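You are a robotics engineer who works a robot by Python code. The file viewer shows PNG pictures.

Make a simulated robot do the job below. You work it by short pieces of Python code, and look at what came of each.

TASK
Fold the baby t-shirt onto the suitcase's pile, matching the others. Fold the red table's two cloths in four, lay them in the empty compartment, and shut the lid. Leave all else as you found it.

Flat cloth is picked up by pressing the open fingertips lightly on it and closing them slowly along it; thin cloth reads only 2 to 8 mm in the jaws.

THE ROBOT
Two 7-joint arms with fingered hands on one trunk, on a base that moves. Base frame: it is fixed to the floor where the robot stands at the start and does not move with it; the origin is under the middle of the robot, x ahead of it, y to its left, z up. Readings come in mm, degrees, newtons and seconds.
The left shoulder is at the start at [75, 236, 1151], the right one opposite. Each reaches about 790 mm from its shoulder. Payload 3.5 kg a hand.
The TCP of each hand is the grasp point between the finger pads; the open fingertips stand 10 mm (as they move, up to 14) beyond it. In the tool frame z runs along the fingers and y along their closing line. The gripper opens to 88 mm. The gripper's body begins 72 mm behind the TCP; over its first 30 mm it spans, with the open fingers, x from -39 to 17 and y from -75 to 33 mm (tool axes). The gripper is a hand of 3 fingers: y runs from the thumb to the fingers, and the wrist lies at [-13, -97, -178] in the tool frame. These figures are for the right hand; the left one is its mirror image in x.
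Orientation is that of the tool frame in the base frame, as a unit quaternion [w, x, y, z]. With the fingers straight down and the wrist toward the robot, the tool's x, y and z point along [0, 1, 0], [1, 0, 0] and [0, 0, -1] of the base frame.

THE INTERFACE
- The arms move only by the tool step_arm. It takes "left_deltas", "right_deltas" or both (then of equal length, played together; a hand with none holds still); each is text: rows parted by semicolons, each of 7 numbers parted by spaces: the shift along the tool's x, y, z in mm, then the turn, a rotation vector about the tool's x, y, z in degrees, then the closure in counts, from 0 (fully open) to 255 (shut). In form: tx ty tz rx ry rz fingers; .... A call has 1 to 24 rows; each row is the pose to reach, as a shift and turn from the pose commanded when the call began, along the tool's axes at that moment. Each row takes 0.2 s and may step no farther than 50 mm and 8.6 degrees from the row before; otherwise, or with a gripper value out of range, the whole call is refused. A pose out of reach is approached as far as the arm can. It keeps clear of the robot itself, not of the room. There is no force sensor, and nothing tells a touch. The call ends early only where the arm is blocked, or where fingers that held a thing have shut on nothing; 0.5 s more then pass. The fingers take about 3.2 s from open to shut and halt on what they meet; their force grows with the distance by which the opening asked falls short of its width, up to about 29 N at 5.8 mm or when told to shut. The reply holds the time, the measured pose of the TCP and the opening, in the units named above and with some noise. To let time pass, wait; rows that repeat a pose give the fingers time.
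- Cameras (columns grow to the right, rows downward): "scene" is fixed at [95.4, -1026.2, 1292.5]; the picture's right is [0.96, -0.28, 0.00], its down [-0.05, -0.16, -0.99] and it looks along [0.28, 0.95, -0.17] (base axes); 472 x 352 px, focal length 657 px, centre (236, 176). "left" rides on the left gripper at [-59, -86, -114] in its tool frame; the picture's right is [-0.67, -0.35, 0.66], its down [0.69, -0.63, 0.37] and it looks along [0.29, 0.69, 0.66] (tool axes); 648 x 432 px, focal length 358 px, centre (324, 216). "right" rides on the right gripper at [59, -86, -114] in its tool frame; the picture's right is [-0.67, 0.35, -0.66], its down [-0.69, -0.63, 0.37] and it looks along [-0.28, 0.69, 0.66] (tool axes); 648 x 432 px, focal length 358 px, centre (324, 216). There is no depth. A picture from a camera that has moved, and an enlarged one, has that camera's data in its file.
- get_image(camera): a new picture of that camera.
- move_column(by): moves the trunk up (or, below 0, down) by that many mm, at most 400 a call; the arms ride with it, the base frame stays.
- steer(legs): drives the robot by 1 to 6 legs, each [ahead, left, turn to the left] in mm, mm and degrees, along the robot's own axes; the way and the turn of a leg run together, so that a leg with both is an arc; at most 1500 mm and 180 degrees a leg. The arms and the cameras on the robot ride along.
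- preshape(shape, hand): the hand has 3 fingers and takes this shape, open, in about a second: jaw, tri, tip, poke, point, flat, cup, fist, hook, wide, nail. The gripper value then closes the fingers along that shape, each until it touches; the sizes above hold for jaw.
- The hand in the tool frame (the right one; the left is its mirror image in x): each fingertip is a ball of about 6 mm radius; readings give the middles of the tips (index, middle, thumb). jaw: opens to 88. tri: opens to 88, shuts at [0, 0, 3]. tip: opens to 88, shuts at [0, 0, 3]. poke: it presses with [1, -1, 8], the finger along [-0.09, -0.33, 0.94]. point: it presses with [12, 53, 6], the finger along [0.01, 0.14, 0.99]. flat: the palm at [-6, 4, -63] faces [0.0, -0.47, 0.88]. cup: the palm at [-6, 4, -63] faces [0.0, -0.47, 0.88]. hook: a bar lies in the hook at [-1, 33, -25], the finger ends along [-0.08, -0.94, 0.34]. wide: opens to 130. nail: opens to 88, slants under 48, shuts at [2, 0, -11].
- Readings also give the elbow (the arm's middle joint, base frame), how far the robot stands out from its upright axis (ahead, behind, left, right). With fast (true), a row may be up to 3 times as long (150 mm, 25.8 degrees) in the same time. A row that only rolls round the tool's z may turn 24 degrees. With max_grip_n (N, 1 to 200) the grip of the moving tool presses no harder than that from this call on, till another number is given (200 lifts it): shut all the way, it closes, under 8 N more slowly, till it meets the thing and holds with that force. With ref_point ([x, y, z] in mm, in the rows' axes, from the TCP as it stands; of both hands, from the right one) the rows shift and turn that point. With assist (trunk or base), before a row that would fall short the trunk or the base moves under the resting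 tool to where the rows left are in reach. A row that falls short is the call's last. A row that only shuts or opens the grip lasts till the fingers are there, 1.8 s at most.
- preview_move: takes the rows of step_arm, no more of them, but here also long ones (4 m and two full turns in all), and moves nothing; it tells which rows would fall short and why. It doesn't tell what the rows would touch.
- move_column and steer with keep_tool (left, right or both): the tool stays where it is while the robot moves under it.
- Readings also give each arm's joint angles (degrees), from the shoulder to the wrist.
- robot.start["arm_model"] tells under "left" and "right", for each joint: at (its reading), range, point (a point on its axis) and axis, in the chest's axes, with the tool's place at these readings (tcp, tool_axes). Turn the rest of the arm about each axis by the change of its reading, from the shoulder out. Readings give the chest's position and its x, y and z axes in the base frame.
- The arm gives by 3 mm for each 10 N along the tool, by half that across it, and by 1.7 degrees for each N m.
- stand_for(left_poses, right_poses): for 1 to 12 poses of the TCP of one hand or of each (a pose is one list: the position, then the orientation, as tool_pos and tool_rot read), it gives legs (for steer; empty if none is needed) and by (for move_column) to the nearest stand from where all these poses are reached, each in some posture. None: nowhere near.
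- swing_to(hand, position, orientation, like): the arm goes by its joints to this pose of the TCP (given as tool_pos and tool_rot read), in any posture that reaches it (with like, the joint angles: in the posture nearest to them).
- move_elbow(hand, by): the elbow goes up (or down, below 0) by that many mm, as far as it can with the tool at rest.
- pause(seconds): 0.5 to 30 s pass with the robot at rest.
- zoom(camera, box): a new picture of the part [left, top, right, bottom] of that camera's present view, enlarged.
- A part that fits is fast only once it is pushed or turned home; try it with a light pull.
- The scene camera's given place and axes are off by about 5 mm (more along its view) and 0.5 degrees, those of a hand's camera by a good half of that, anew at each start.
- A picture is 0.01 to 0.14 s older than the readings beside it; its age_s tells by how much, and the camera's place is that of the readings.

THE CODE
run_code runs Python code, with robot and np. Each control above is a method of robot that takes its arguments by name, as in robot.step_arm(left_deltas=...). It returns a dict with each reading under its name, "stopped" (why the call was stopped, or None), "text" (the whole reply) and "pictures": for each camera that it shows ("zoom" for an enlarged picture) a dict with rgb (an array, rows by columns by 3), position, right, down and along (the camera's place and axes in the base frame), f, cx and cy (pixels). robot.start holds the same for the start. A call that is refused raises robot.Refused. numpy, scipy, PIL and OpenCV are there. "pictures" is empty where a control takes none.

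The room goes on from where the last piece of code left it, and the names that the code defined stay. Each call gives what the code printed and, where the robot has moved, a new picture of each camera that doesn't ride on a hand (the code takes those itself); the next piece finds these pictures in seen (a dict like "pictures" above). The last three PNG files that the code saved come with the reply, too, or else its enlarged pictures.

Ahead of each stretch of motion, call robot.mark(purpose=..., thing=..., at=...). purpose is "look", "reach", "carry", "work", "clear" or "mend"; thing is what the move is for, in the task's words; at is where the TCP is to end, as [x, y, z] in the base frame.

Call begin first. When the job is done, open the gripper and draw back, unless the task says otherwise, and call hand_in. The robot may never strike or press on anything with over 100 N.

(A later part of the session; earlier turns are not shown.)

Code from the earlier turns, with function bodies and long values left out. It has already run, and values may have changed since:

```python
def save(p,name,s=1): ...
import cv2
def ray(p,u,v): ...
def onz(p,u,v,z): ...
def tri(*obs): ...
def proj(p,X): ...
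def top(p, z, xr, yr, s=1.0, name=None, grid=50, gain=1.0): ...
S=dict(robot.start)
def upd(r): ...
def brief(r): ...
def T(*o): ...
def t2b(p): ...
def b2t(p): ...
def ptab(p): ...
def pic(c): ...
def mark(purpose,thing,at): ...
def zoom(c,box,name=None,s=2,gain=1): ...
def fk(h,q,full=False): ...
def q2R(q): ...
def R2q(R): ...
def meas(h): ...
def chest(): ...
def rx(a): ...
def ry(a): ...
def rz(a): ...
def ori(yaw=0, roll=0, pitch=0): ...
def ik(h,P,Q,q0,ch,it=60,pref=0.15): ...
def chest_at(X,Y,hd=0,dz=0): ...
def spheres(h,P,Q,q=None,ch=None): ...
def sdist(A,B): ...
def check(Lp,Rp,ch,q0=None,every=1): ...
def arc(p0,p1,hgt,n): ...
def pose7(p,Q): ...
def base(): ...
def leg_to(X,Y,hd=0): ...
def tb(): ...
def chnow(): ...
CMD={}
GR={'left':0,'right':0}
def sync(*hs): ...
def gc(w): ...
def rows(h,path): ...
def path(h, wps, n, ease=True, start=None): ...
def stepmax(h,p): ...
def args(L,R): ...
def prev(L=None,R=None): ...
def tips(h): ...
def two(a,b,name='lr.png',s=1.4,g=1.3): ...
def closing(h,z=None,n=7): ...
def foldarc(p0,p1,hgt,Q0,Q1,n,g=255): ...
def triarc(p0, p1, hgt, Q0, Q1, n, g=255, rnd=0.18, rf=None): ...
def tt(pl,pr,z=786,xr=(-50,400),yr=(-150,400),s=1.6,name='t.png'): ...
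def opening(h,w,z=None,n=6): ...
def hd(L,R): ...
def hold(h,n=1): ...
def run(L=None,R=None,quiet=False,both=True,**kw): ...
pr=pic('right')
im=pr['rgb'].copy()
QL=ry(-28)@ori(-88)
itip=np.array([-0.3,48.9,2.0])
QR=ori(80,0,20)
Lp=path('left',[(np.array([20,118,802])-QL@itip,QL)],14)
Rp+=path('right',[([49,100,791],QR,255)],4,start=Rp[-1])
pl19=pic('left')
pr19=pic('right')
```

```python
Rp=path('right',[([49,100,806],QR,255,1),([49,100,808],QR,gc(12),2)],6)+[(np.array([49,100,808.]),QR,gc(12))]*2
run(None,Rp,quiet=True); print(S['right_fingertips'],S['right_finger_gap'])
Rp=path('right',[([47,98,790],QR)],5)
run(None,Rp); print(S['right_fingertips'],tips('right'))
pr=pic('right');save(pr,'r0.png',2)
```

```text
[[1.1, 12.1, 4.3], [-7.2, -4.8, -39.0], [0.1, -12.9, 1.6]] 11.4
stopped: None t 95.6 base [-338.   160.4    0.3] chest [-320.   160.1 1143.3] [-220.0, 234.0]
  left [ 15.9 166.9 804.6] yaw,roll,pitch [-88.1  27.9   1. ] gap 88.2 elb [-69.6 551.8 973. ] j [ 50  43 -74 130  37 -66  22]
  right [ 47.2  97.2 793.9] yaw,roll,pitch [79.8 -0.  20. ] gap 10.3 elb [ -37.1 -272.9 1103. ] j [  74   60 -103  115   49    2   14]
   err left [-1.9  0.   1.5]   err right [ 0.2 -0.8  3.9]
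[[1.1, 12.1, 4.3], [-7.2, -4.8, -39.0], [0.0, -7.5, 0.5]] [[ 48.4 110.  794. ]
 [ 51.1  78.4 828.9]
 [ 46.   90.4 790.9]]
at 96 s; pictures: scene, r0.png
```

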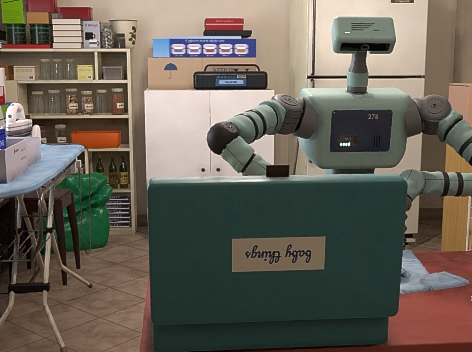

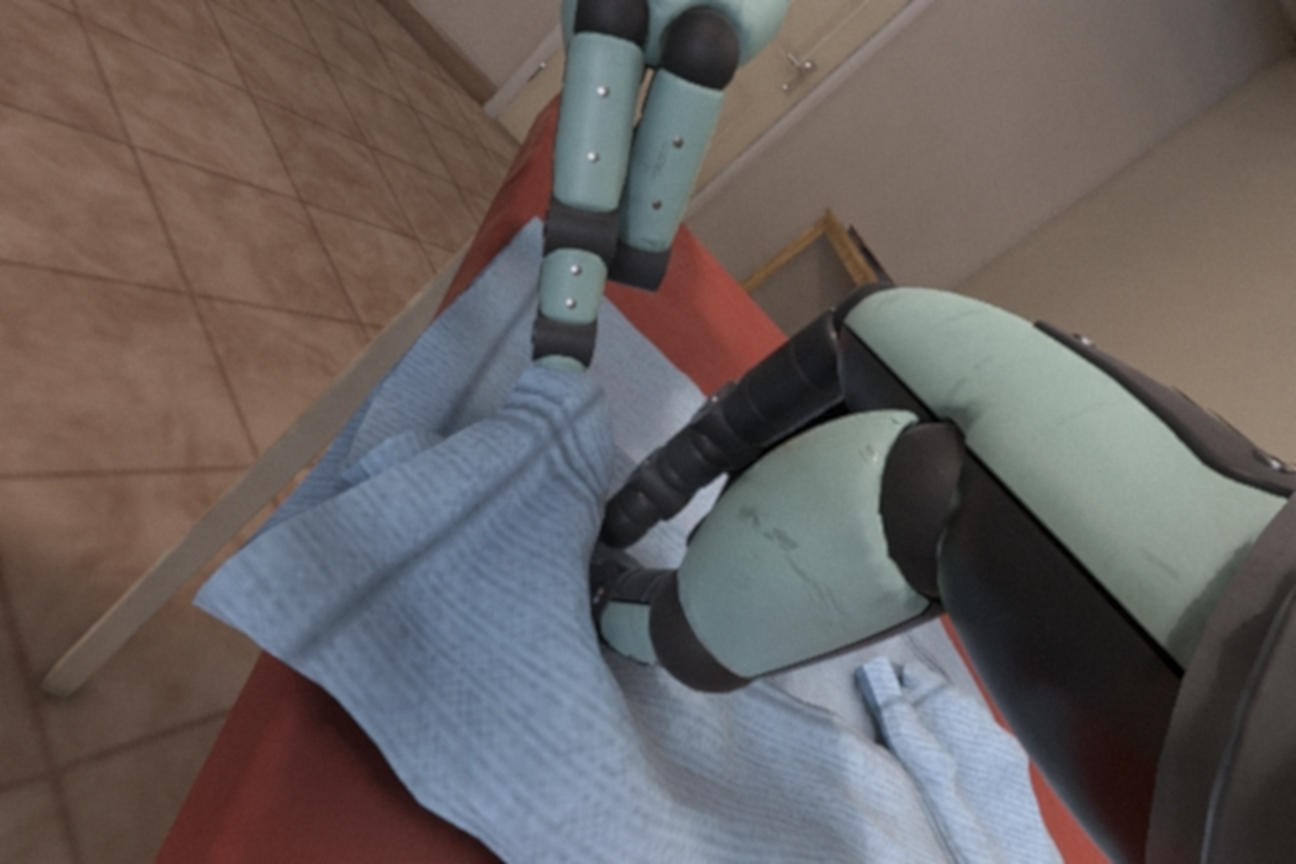

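```python
d=np.array([-0.45,-0.05,0.89])
mark('mend','baby t-shirt: free the hem from the finger',CMD['left'][0]+45*d)
Lp=path('left',[(CMD['left'][0]+45*d,)],8)
run(Lp,None); print(S['left_fingertips'],tips('right'))
pr=pic('right');save(pr,'r.png',2);zl=zoom('left',[230,90,430,290],'l.png',gain=1.9)
```

```text
stopped: None t 97.9 base [-338.   160.4    0.3] chest [-319.9  160.4 1143.3] [-220.0, 234.0]
  left [ -2.7 165.9 841.8] yaw,roll,pitch [-87.8  27.8   0.2] gap 82.5 elb [-59.2 545.6 980. ] j [ 52  42 -72 137  43 -78  28]
  right [ 46.1  99.4 796.8] yaw,roll,pitch [79.7  0.3 20.2] gap 12.5 elb [ -37.  -272.9 1104. ] j [  74   60 -102  115   49    2   14]
   err left [-0.3  1.2 -1.4]   err right [-0.9  1.4  6.8]
[[-0.5, 47.5, 1.8], [8.5, -4.1, -40.2], [-0.5, -49.3, 1.0]] [[ 47.3 112.3 796.9]
 [ 50.2  80.5 831.7]
 [ 42.   90.4 791.4]]
at 98 s; pictures: scene, r.png, l.png
```

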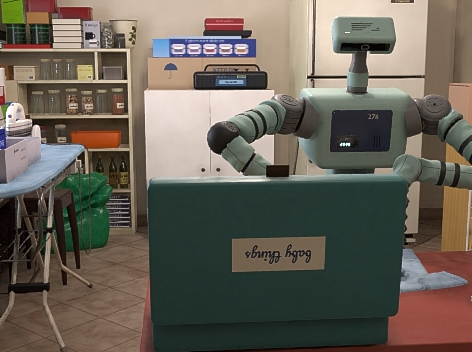

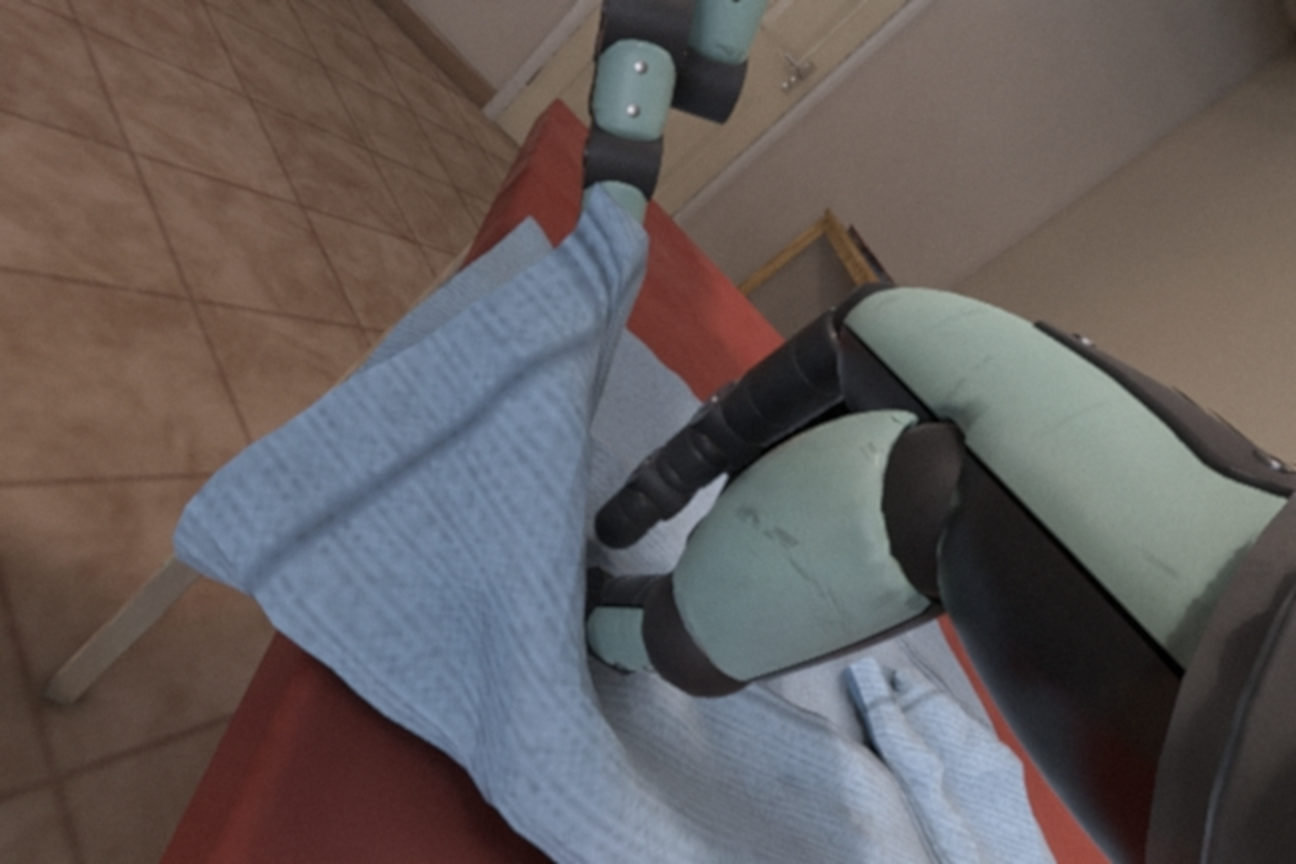

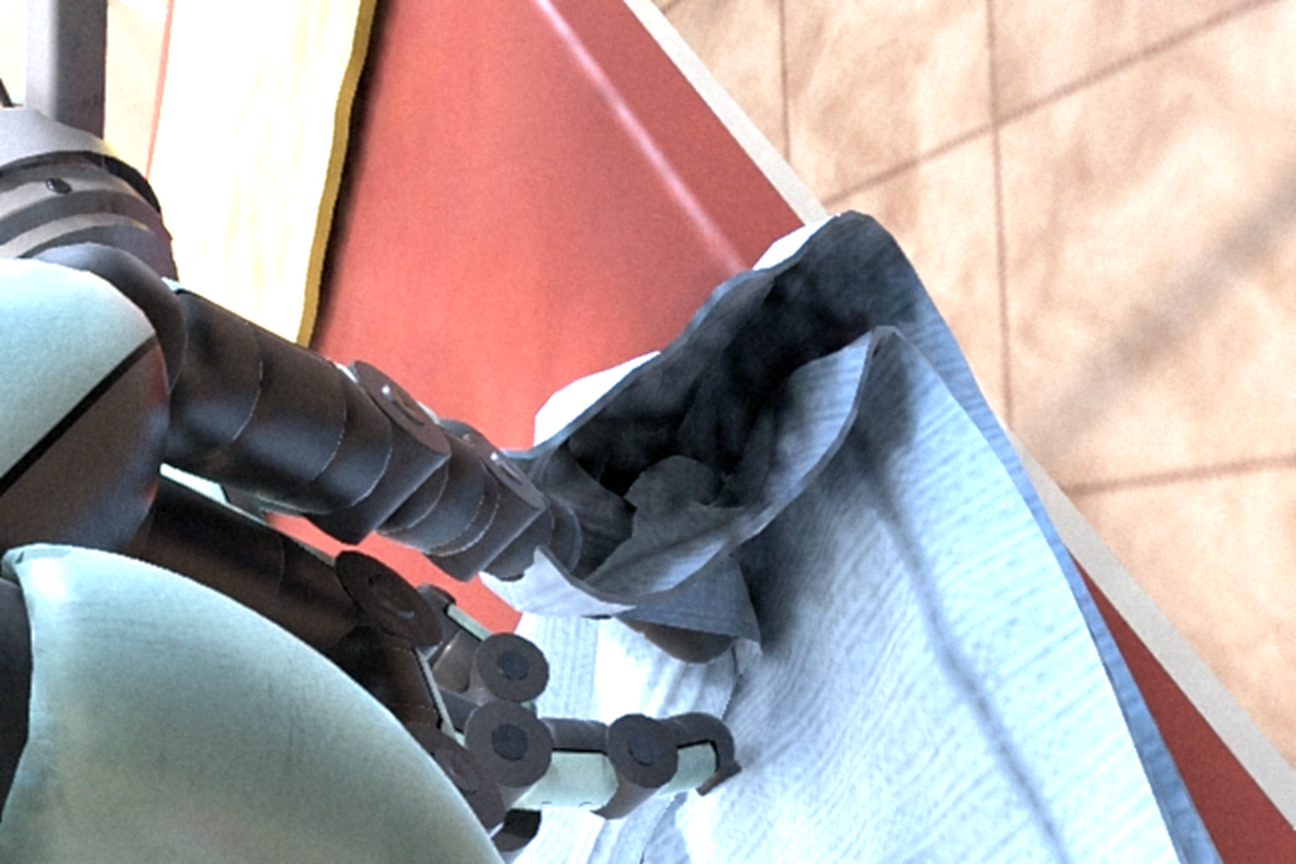

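```python
r=upd(robot.preshape(shape='point',hand='left'));GR['left']=0;tb();print(S['left_fingertips'],S['right_fingertips'])
print([meas(h)[0]-CMD[h][0] for h in('left','right')],tips('left'))
pr=pic('right');save(pr,'r.png',2);zl=zoom('left',[230,90,430,290],'l.png',gain=1.9)
```

```text
stopped: None t 99.6 base [-338.   160.4    0.3] chest [-320.9  160.8 1143.3] [-220.0, 234.0]
  left [ -4.6 165.7 844.8] yaw,roll,pitch [-88.1  27.9   1. ] gap 80.6 elb [-59.8 548.6 981. ] j [ 52  42 -72 137  43 -77  28]
  right [ 46.7  99.  796.3] yaw,roll,pitch [79.8 -0.1 19.9] gap 16.0 elb [ -37.1 -272.9 1103. ] j [  74   60 -102  115   49    1   14]
[[-11.2, 53.8, -1.0], [7.5, -6.1, -45.6], [-16.0, 29.3, -24.5]] [[1.1, 12.1, 4.3], [-7.2, -4.8, -39.0], [-2.6, -13.8, 1.8]]
[array([-2.2,  1.1,  1.6]), array([-0.3,  1. ,  6.3])] [[-13.2 111.5 841.4]
 [-19.5 172.1 888.5]
 [-29.3 135.9 859.5]]
at 100 s; pictures: scene, r.png, l.png
```

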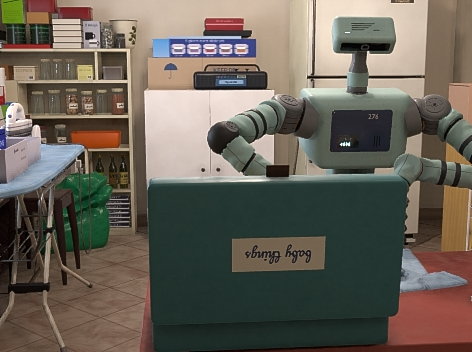

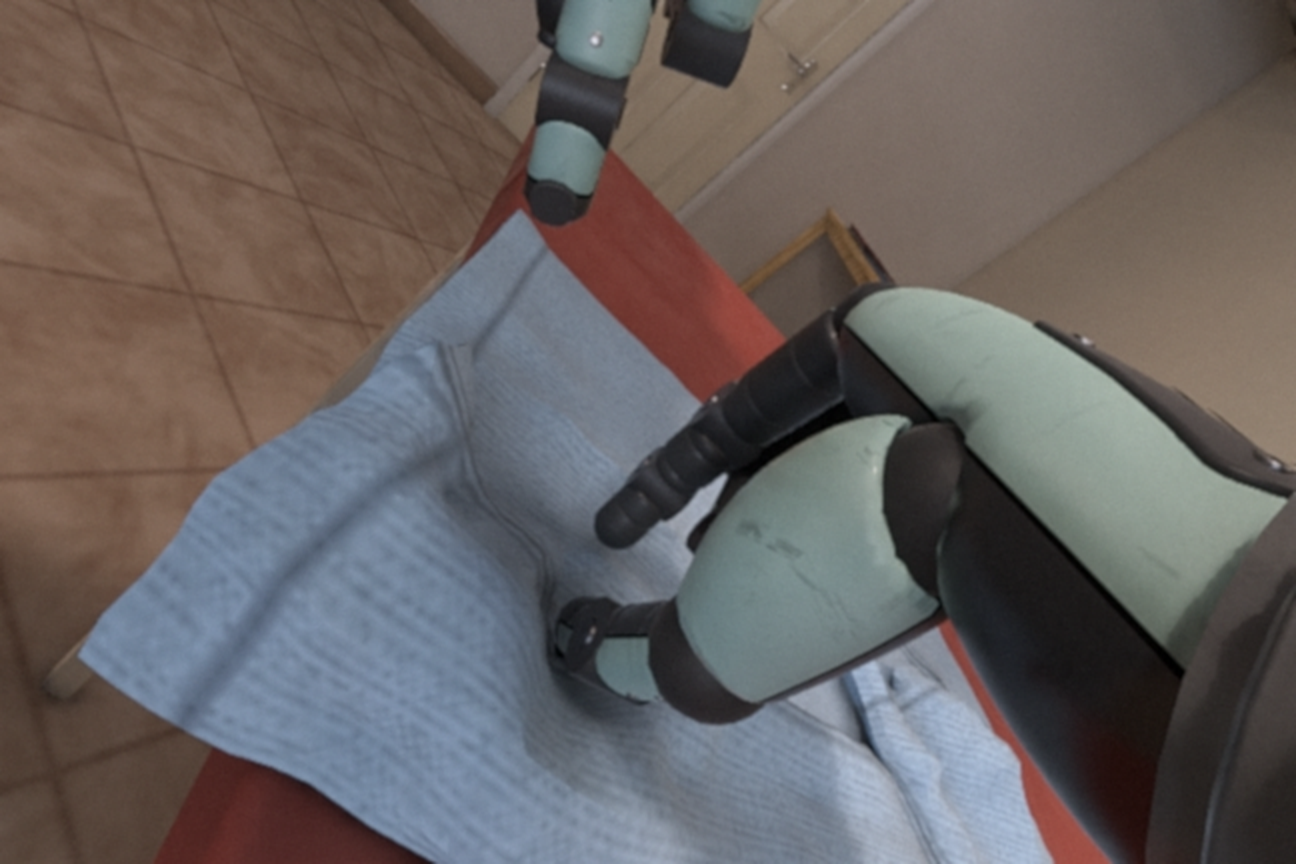

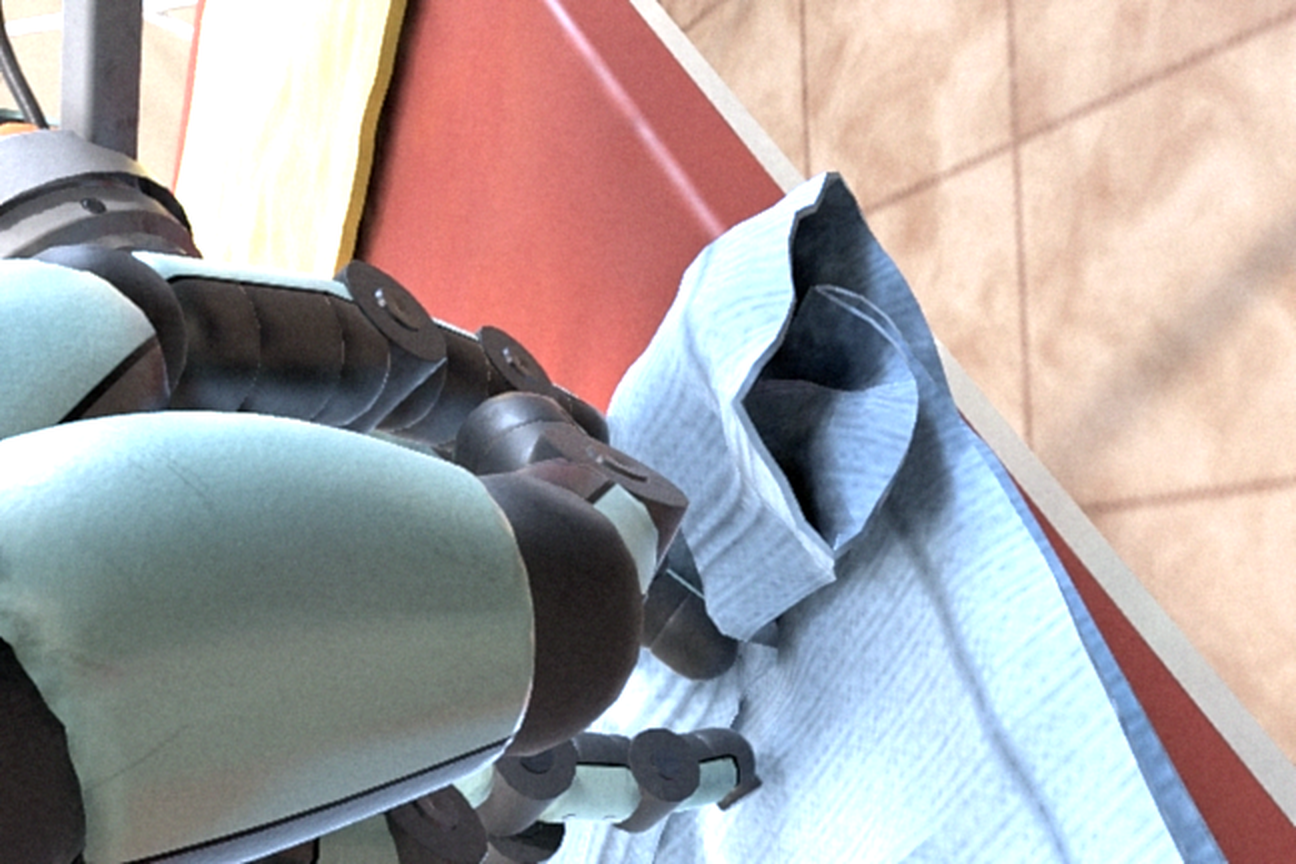

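```python
mark('reach','baby t-shirt: left sleeve',[150,255,930])
Lp=path('left',[([10,195,885],ry(-18)@ori(-80),None,1.5),([150,255,930],ori(-50),None,5)],14)
Rp=path('right',[([47,96,825],QR,gc(16),1),([150,50,930],ori(10),gc(56),8)],14)
print(stepmax('left',Lp),stepmax('right',Rp),hd(Lp,Rp))
run(Lp,Rp,quiet=True)
r=upd(robot.preshape(shape='jaw',hand='left'));GR['left']=0;tb()
pl20=pic('left');pr20=pic('right'); save(pl20,'l.png',2);save(pr20,'r.png',2);tt(pl20,pr20,786)
```

```text
(np.float64(19.39412516092214), np.float64(4.232123711074272)) (np.float64(17.008764206453336), np.float64(7.607379943062859)) 36
stopped: None t 103.8 base [-338.   160.4    0.3] chest [-318.4  160.8 1143.2] [-220.0, 234.0]
  left [148.7 255.6 931.3] yaw,roll,pitch [-50.2  -0.1  -0.2] gap 80.2 elb [ -38.7  592.4 1090. ] j [ 67  58 -55 115  88 -71  40]
  right [150.   50.4 929.8] yaw,roll,pitch [10.  -0.1  0.1] gap 58.1 elb [ -19.9 -256.4 1127. ] j [ 78  58 -69 123  74 -91 104]
at 104 s; pictures: scene, l.png, r.png, t.png
```

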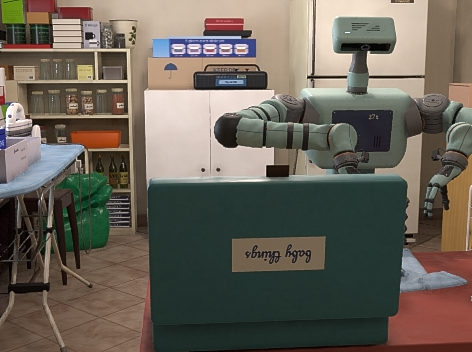

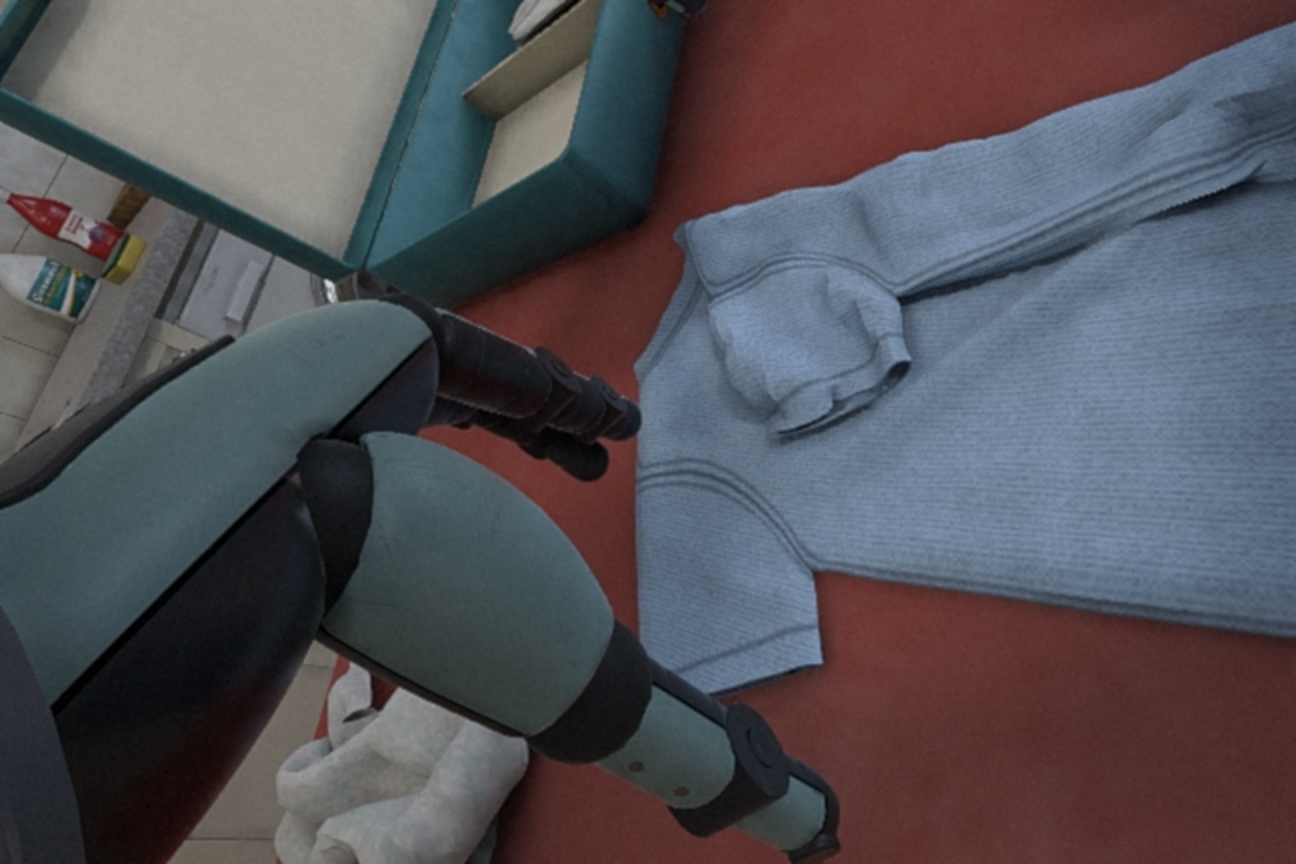

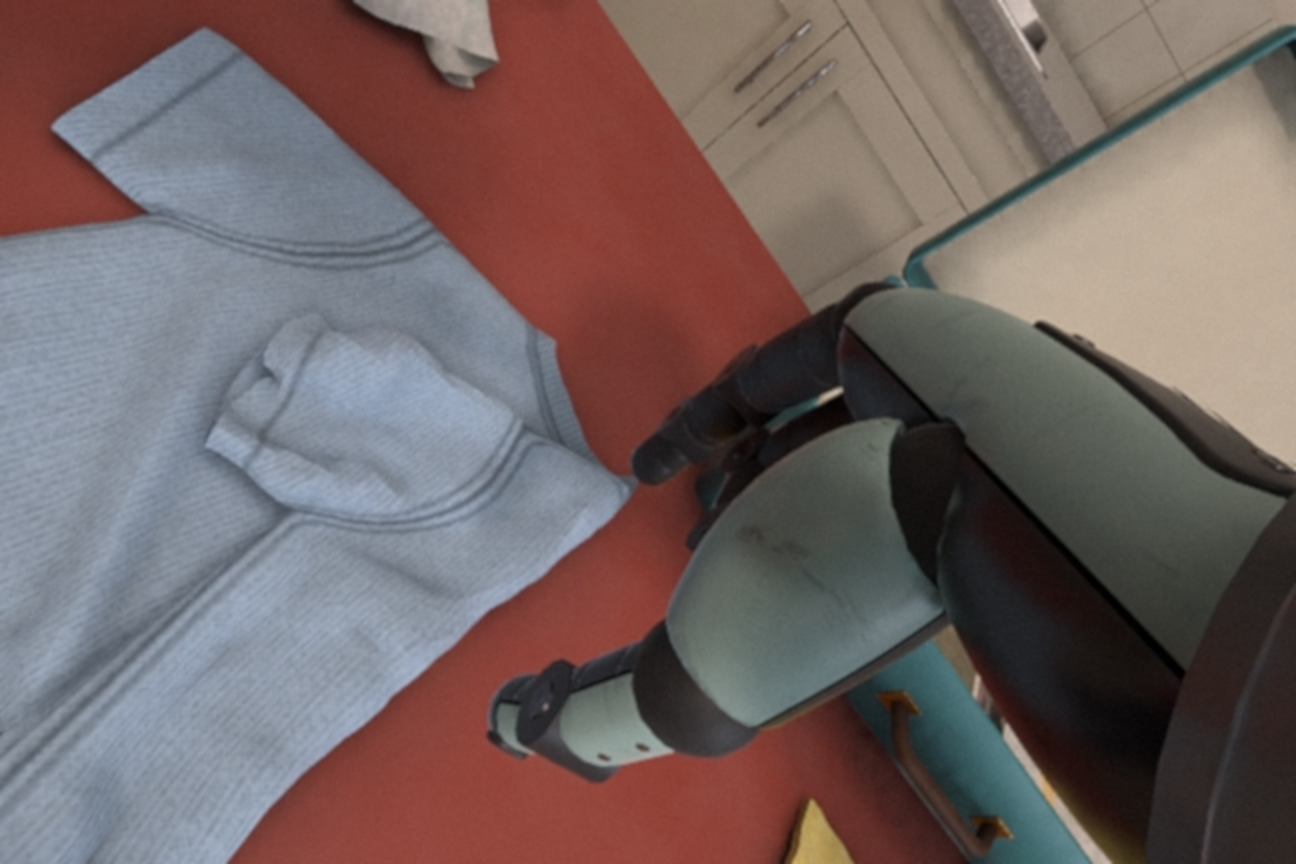

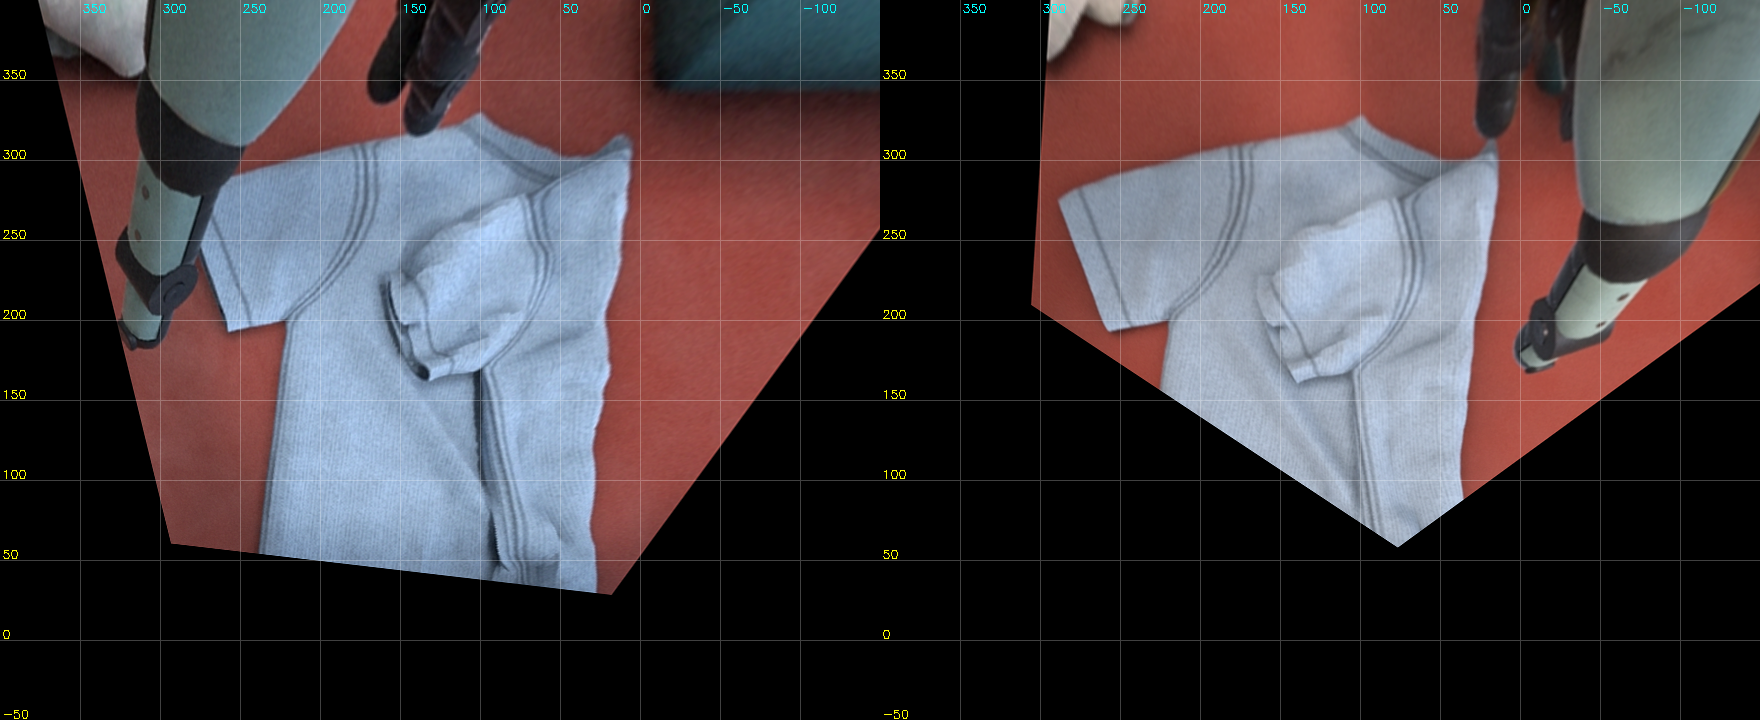

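```python
mark('reach','baby t-shirt: left sleeve',[269,263,788.5])
Lp=path('left',[([262,263,822],ori(-69),gc(20),4),([270,262.5,788.3],None,None,1.3)],14)
Rp=path('right',[([246,63,828],ori(-10),gc(40),4),([250,63,795],None,None,1.3)],14)
print(stepmax('left',Lp),stepmax('right',Rp),hd(Lp,Rp))
run(Lp,Rp); print(tips('left'),tips('right'))
zl=zoom('left',[270,190,510,350],'l0.png',gain=1.4)
mark('work','baby t-shirt: pinch the left sleeve',[270,262.5,788.5])
P,Q=CMD['left']
run([(P,Q,g) for g in(215,232,250,250,250)],None,max_grip_n=7); print(S['left_fingertips'],S['right_fingertips'])
zl=zoom('left',[270,190,510,350],'l.png',gain=1.4);pr=pic('right');save(pr,'r.png',2)
```

```text
(np.float64(19.22937503463516), np.float64(2.3497366694677386)) (np.float64(17.498093980361915), np.float64(2.47340702049236)) 117
stopped: None t 107.4 base [-338.   160.4    0.3] chest [-318.6  160.6 1143. ] [-220.0, 234.0]
  left [268.9 262.6 791.9] yaw,roll,pitch [-68.9   0.1   0.2] gap 18.6 elb [  -8.2  492.3 1015. ] j [ 63  33 -52  60 105 -64 -28]
  right [249.9  62.6 795.2] yaw,roll,pitch [-10.1  -0.1   0. ] gap 39.9 elb [   6.6 -171.8 1046. ] j [ 71  37 -75  86  58 -84 110]
   err left [-1.1  0.1  3.6]   err right [-0.1 -0.4  0.2]
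[[270.  246.4 788.9]
 [283.1 252.1 789.6]
 [262.9 277.5 790.3]] [[273.7  58.5 792.1]
 [245.9  56.6 835.2]
 [224.5  66.9 792.7]]
stopped: None t 108.9 base [-338.   160.4    0.3] chest [-318.3  160.8 1142.9] [-220.0, 234.0]
  left [269.6 262.6 790.8] yaw,roll,pitch [-68.9   0.1   0.3] gap 8.4 elb [  -9.   491.2 1014. ] j [ 63  33 -52  60 105 -64 -28]
  right [249.8  62.9 794.8] yaw,roll,pitch [-10.1  -0.1   0. ] gap 39.9 elb [   6.6 -171.8 1046. ] j [ 71  37 -75  86  58 -84 110]
   err left [-0.4  0.1  2.5]   err right [-0.2 -0.1 -0.2]
[[-4.9, 7.8, 2.3], [9.7, 8.1, 1.7], [-1.0, -4.9, 0.6]] [[0.2, 24.2, 3.1], [-6.7, -2.8, -40.0], [-0.2, -25.7, 2.5]]
at 109 s; pictures: scene, l0.png, l.png, r.png
```

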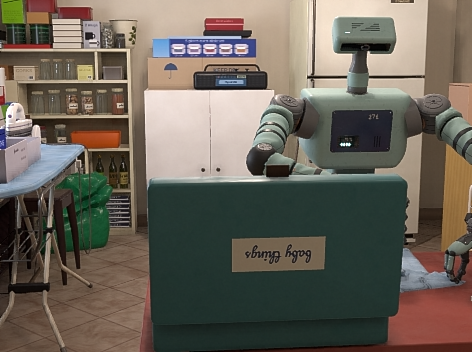

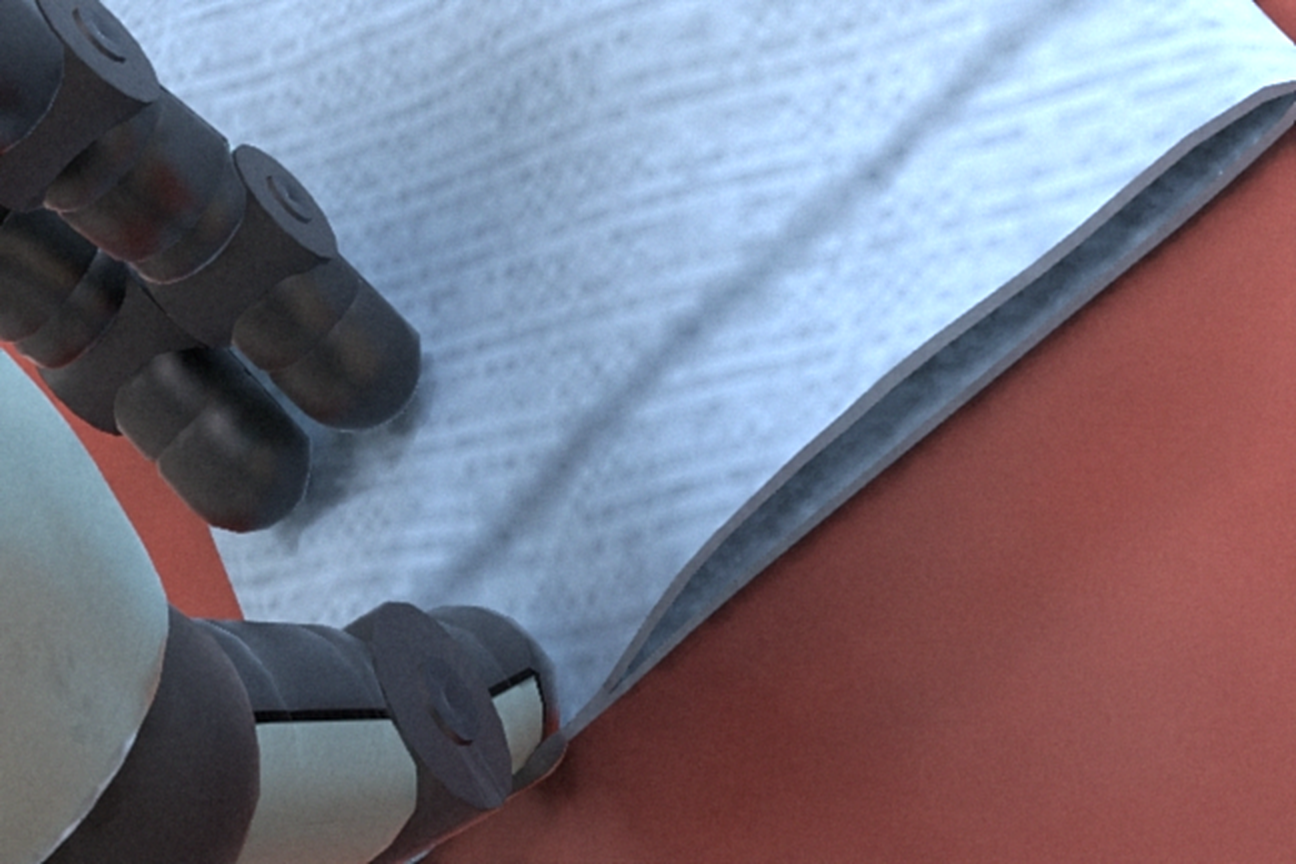

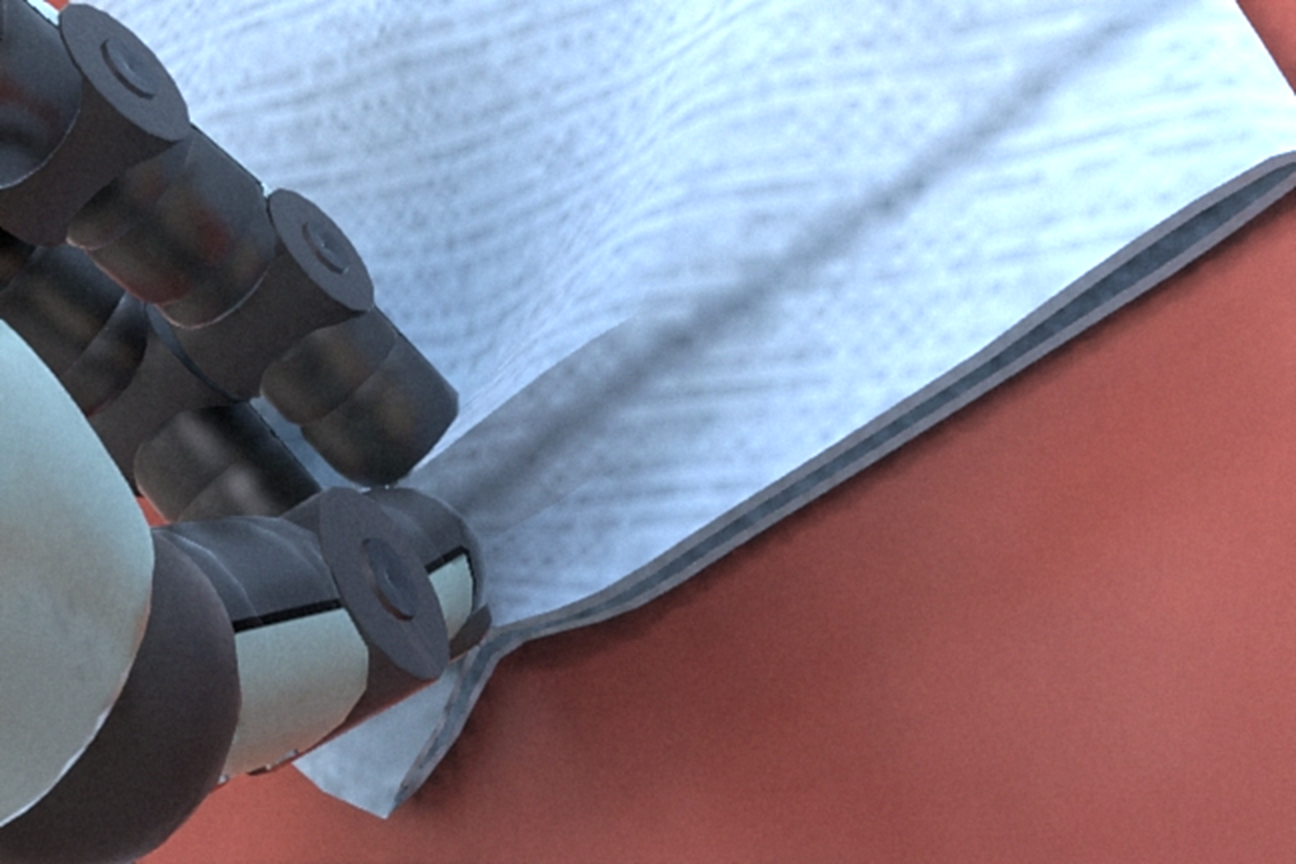

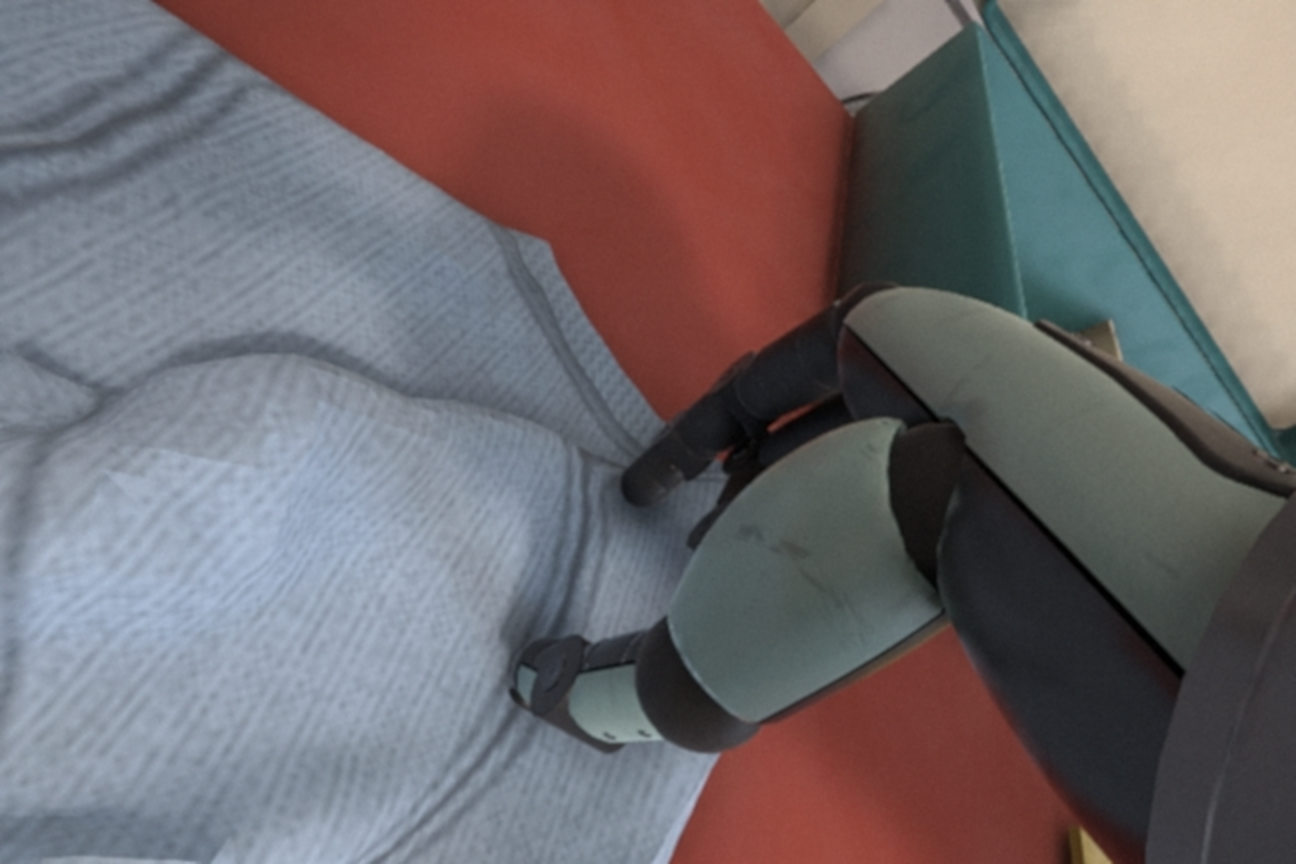

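```python
mark('mend','baby t-shirt: draw the body out from under the right flap',[266,308,798])
Lp=path('left',[([270,265,797],None,None,1),([266,308,798],None,None,3)],10)
run(Lp,None); print(S['left_fingertips'],S['right_fingertips'])
pl21=pic('left');pr21=pic('right'); save(pl21,'l.png',2);save(pr21,'r.png',2);tt(pl21,pr21,786)
```

```text
stopped: None t 111.4 base [-338.   160.4    0.3] chest [-317.7  161.1 1143.1] [-220.0, 234.0]
  left [265.2 308.6 798.5] yaw,roll,pitch [-68.9   0.1   0.2] gap 5.3 elb [ -21.2  522.4 1017. ] j [ 61  39 -49  64 108 -67 -30]
  right [250.1  63.1 794.8] yaw,roll,pitch [-10.1  -0.1   0. ] gap 39.9 elb [   6.6 -171.8 1046. ] j [ 71  37 -75  86  58 -84 110]
   err left [-0.8  0.6  0.5]   err right [ 0.1  0.1 -0.2]
[[-4.5, 6.5, 2.2], [10.0, 5.0, 2.0], [-1.3, -4.1, 1.1]] [[0.2, 24.2, 3.1], [-6.7, -2.8, -40.0], [-0.2, -25.7, 2.5]]
at 111 s; pictures: scene, l.png, r.png, t.png
```

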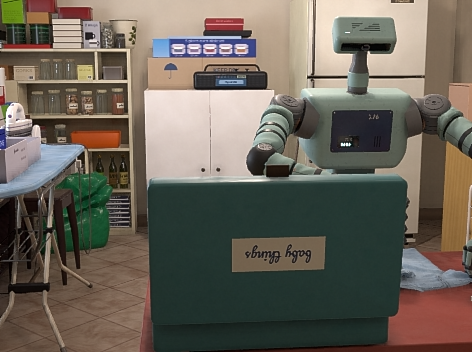

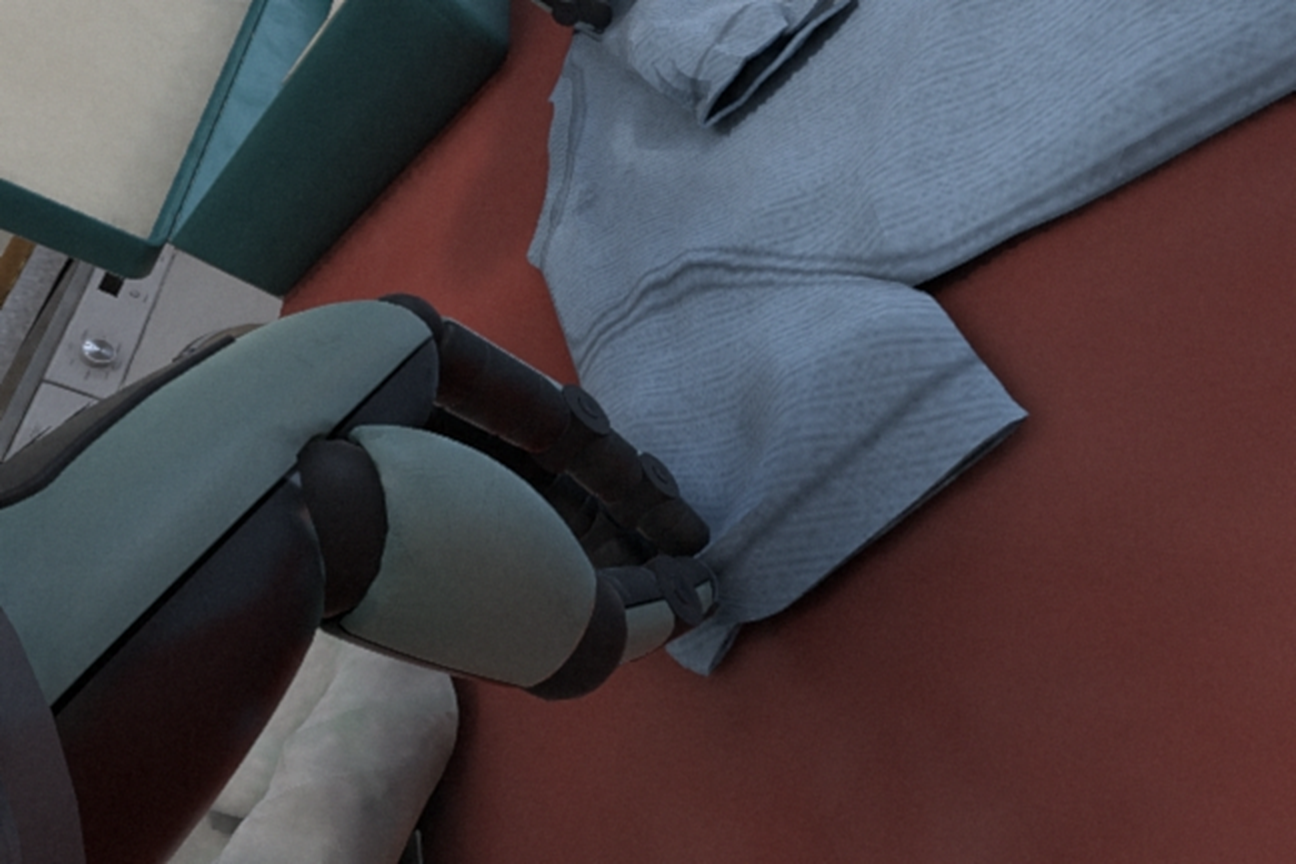

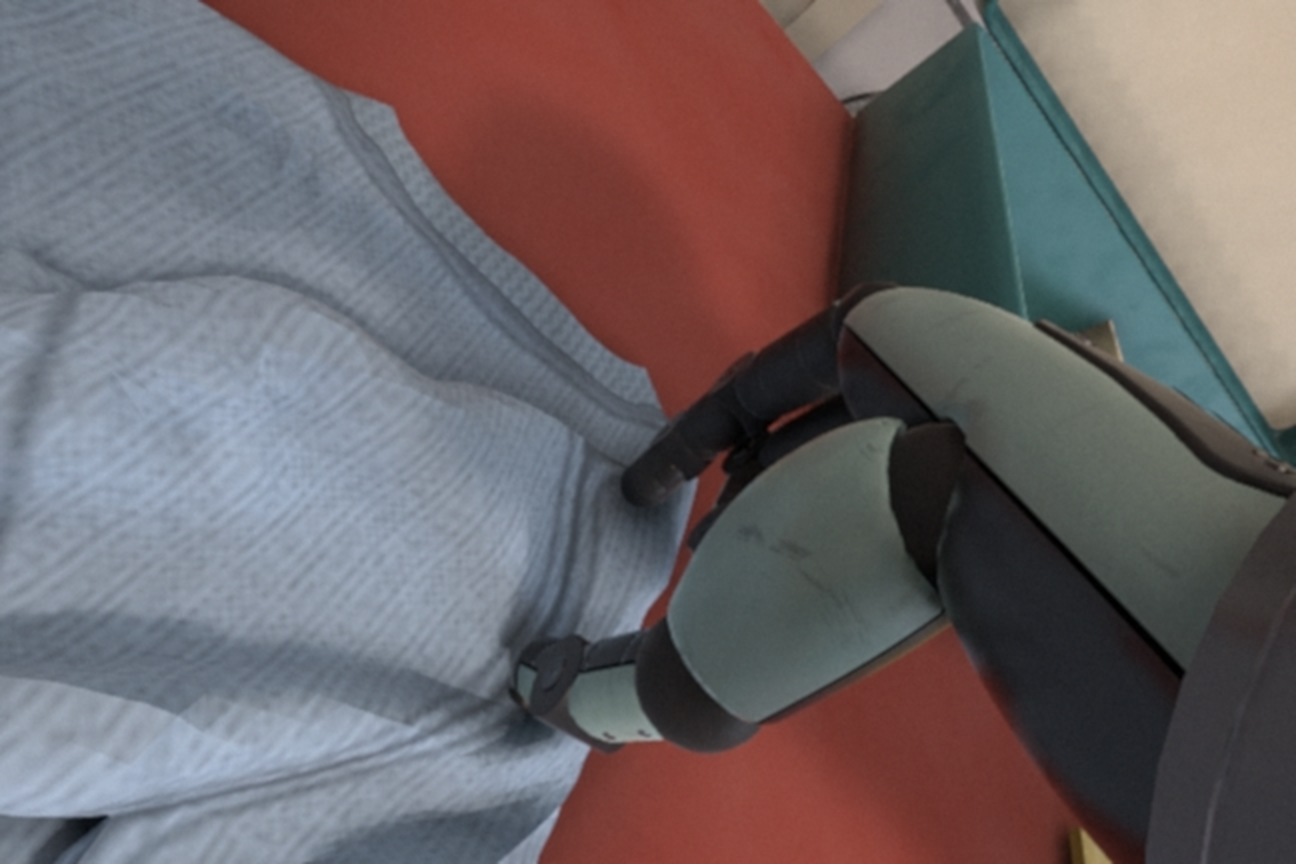

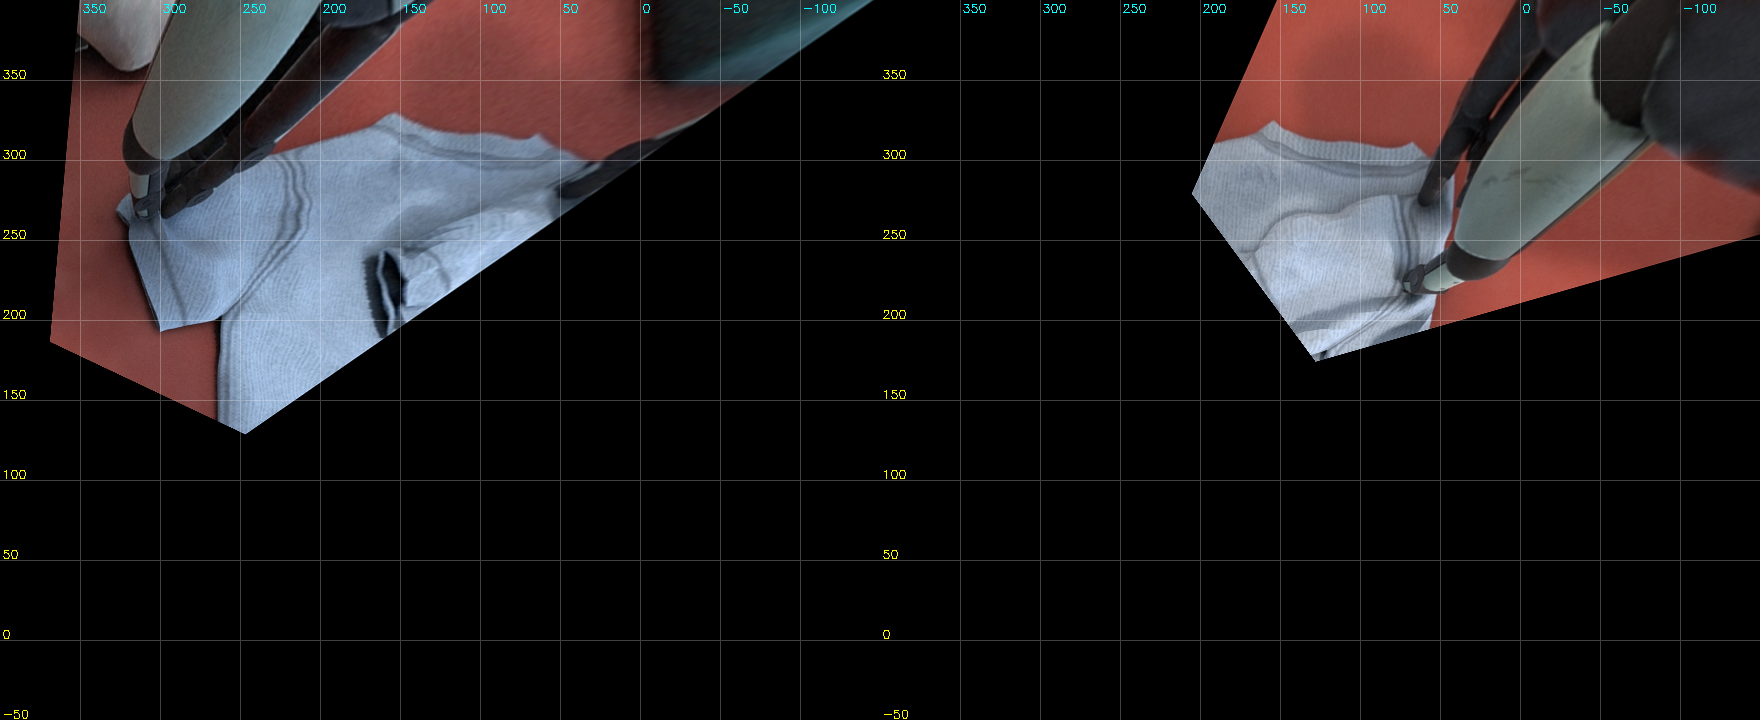

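```python
mark('reach','baby t-shirt: left hem corner',[45,190,890])
Rp=path('right',[([247,63,830],ori(-5),gc(45),1.2),([45,190,890],ori(75),gc(80),9)],16)
print(stepmax('right',Rp),hd(hold('left'),Rp)); prev(hold('left',16),Rp)
run(None,Rp,quiet=True)
r=upd(robot.preshape(shape='jaw',hand='right'));GR['right']=0;tb();print(S['left_fingertips'])
pl22=pic('left');pr22=pic('right'); save(pr22,'r.png',2);tt(pl22,pr22,786)
```

```text
(np.float64(26.817551655074297), np.float64(7.414252028935467)) 149
every row is in reach
left fingertips at the last pose, as now bent (base frame): [[1054.0, 276.0, 797.0], [1058.0, 263.0, 797.0], [1065.0, 274.0, 798.0]]
right fingertips at the last pose, as now bent (base frame): [[1010.0, 499.0, 886.0], [982.0, 505.0, 929.0], [964.0, 522.0, 887.0]]
stopped: None t 116.1 base [-338.   160.4    0.3] chest [-318.1  161.2 1143.6] [-220.0, 234.0]
  left [265.6 308.9 798.8] yaw,roll,pitch [-68.9   0.1   0.2] gap 5.3 elb [ -21.2  522.4 1018. ] j [ 61  39 -49  63 108 -67 -30]
  right [ 46.  190.2 889.4] yaw,roll,pitch [74.7 -0.1 -0.1] gap 80.6 elb [  13.5 -191.9 1099. ] j [ 79  44 -76 120  79 -59  39]
[[-4.5, 6.5, 2.2], [10.0, 5.0, 2.0], [-1.3, -4.1, 1.1]]
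at 116 s; pictures: scene, r.png, t.png
```

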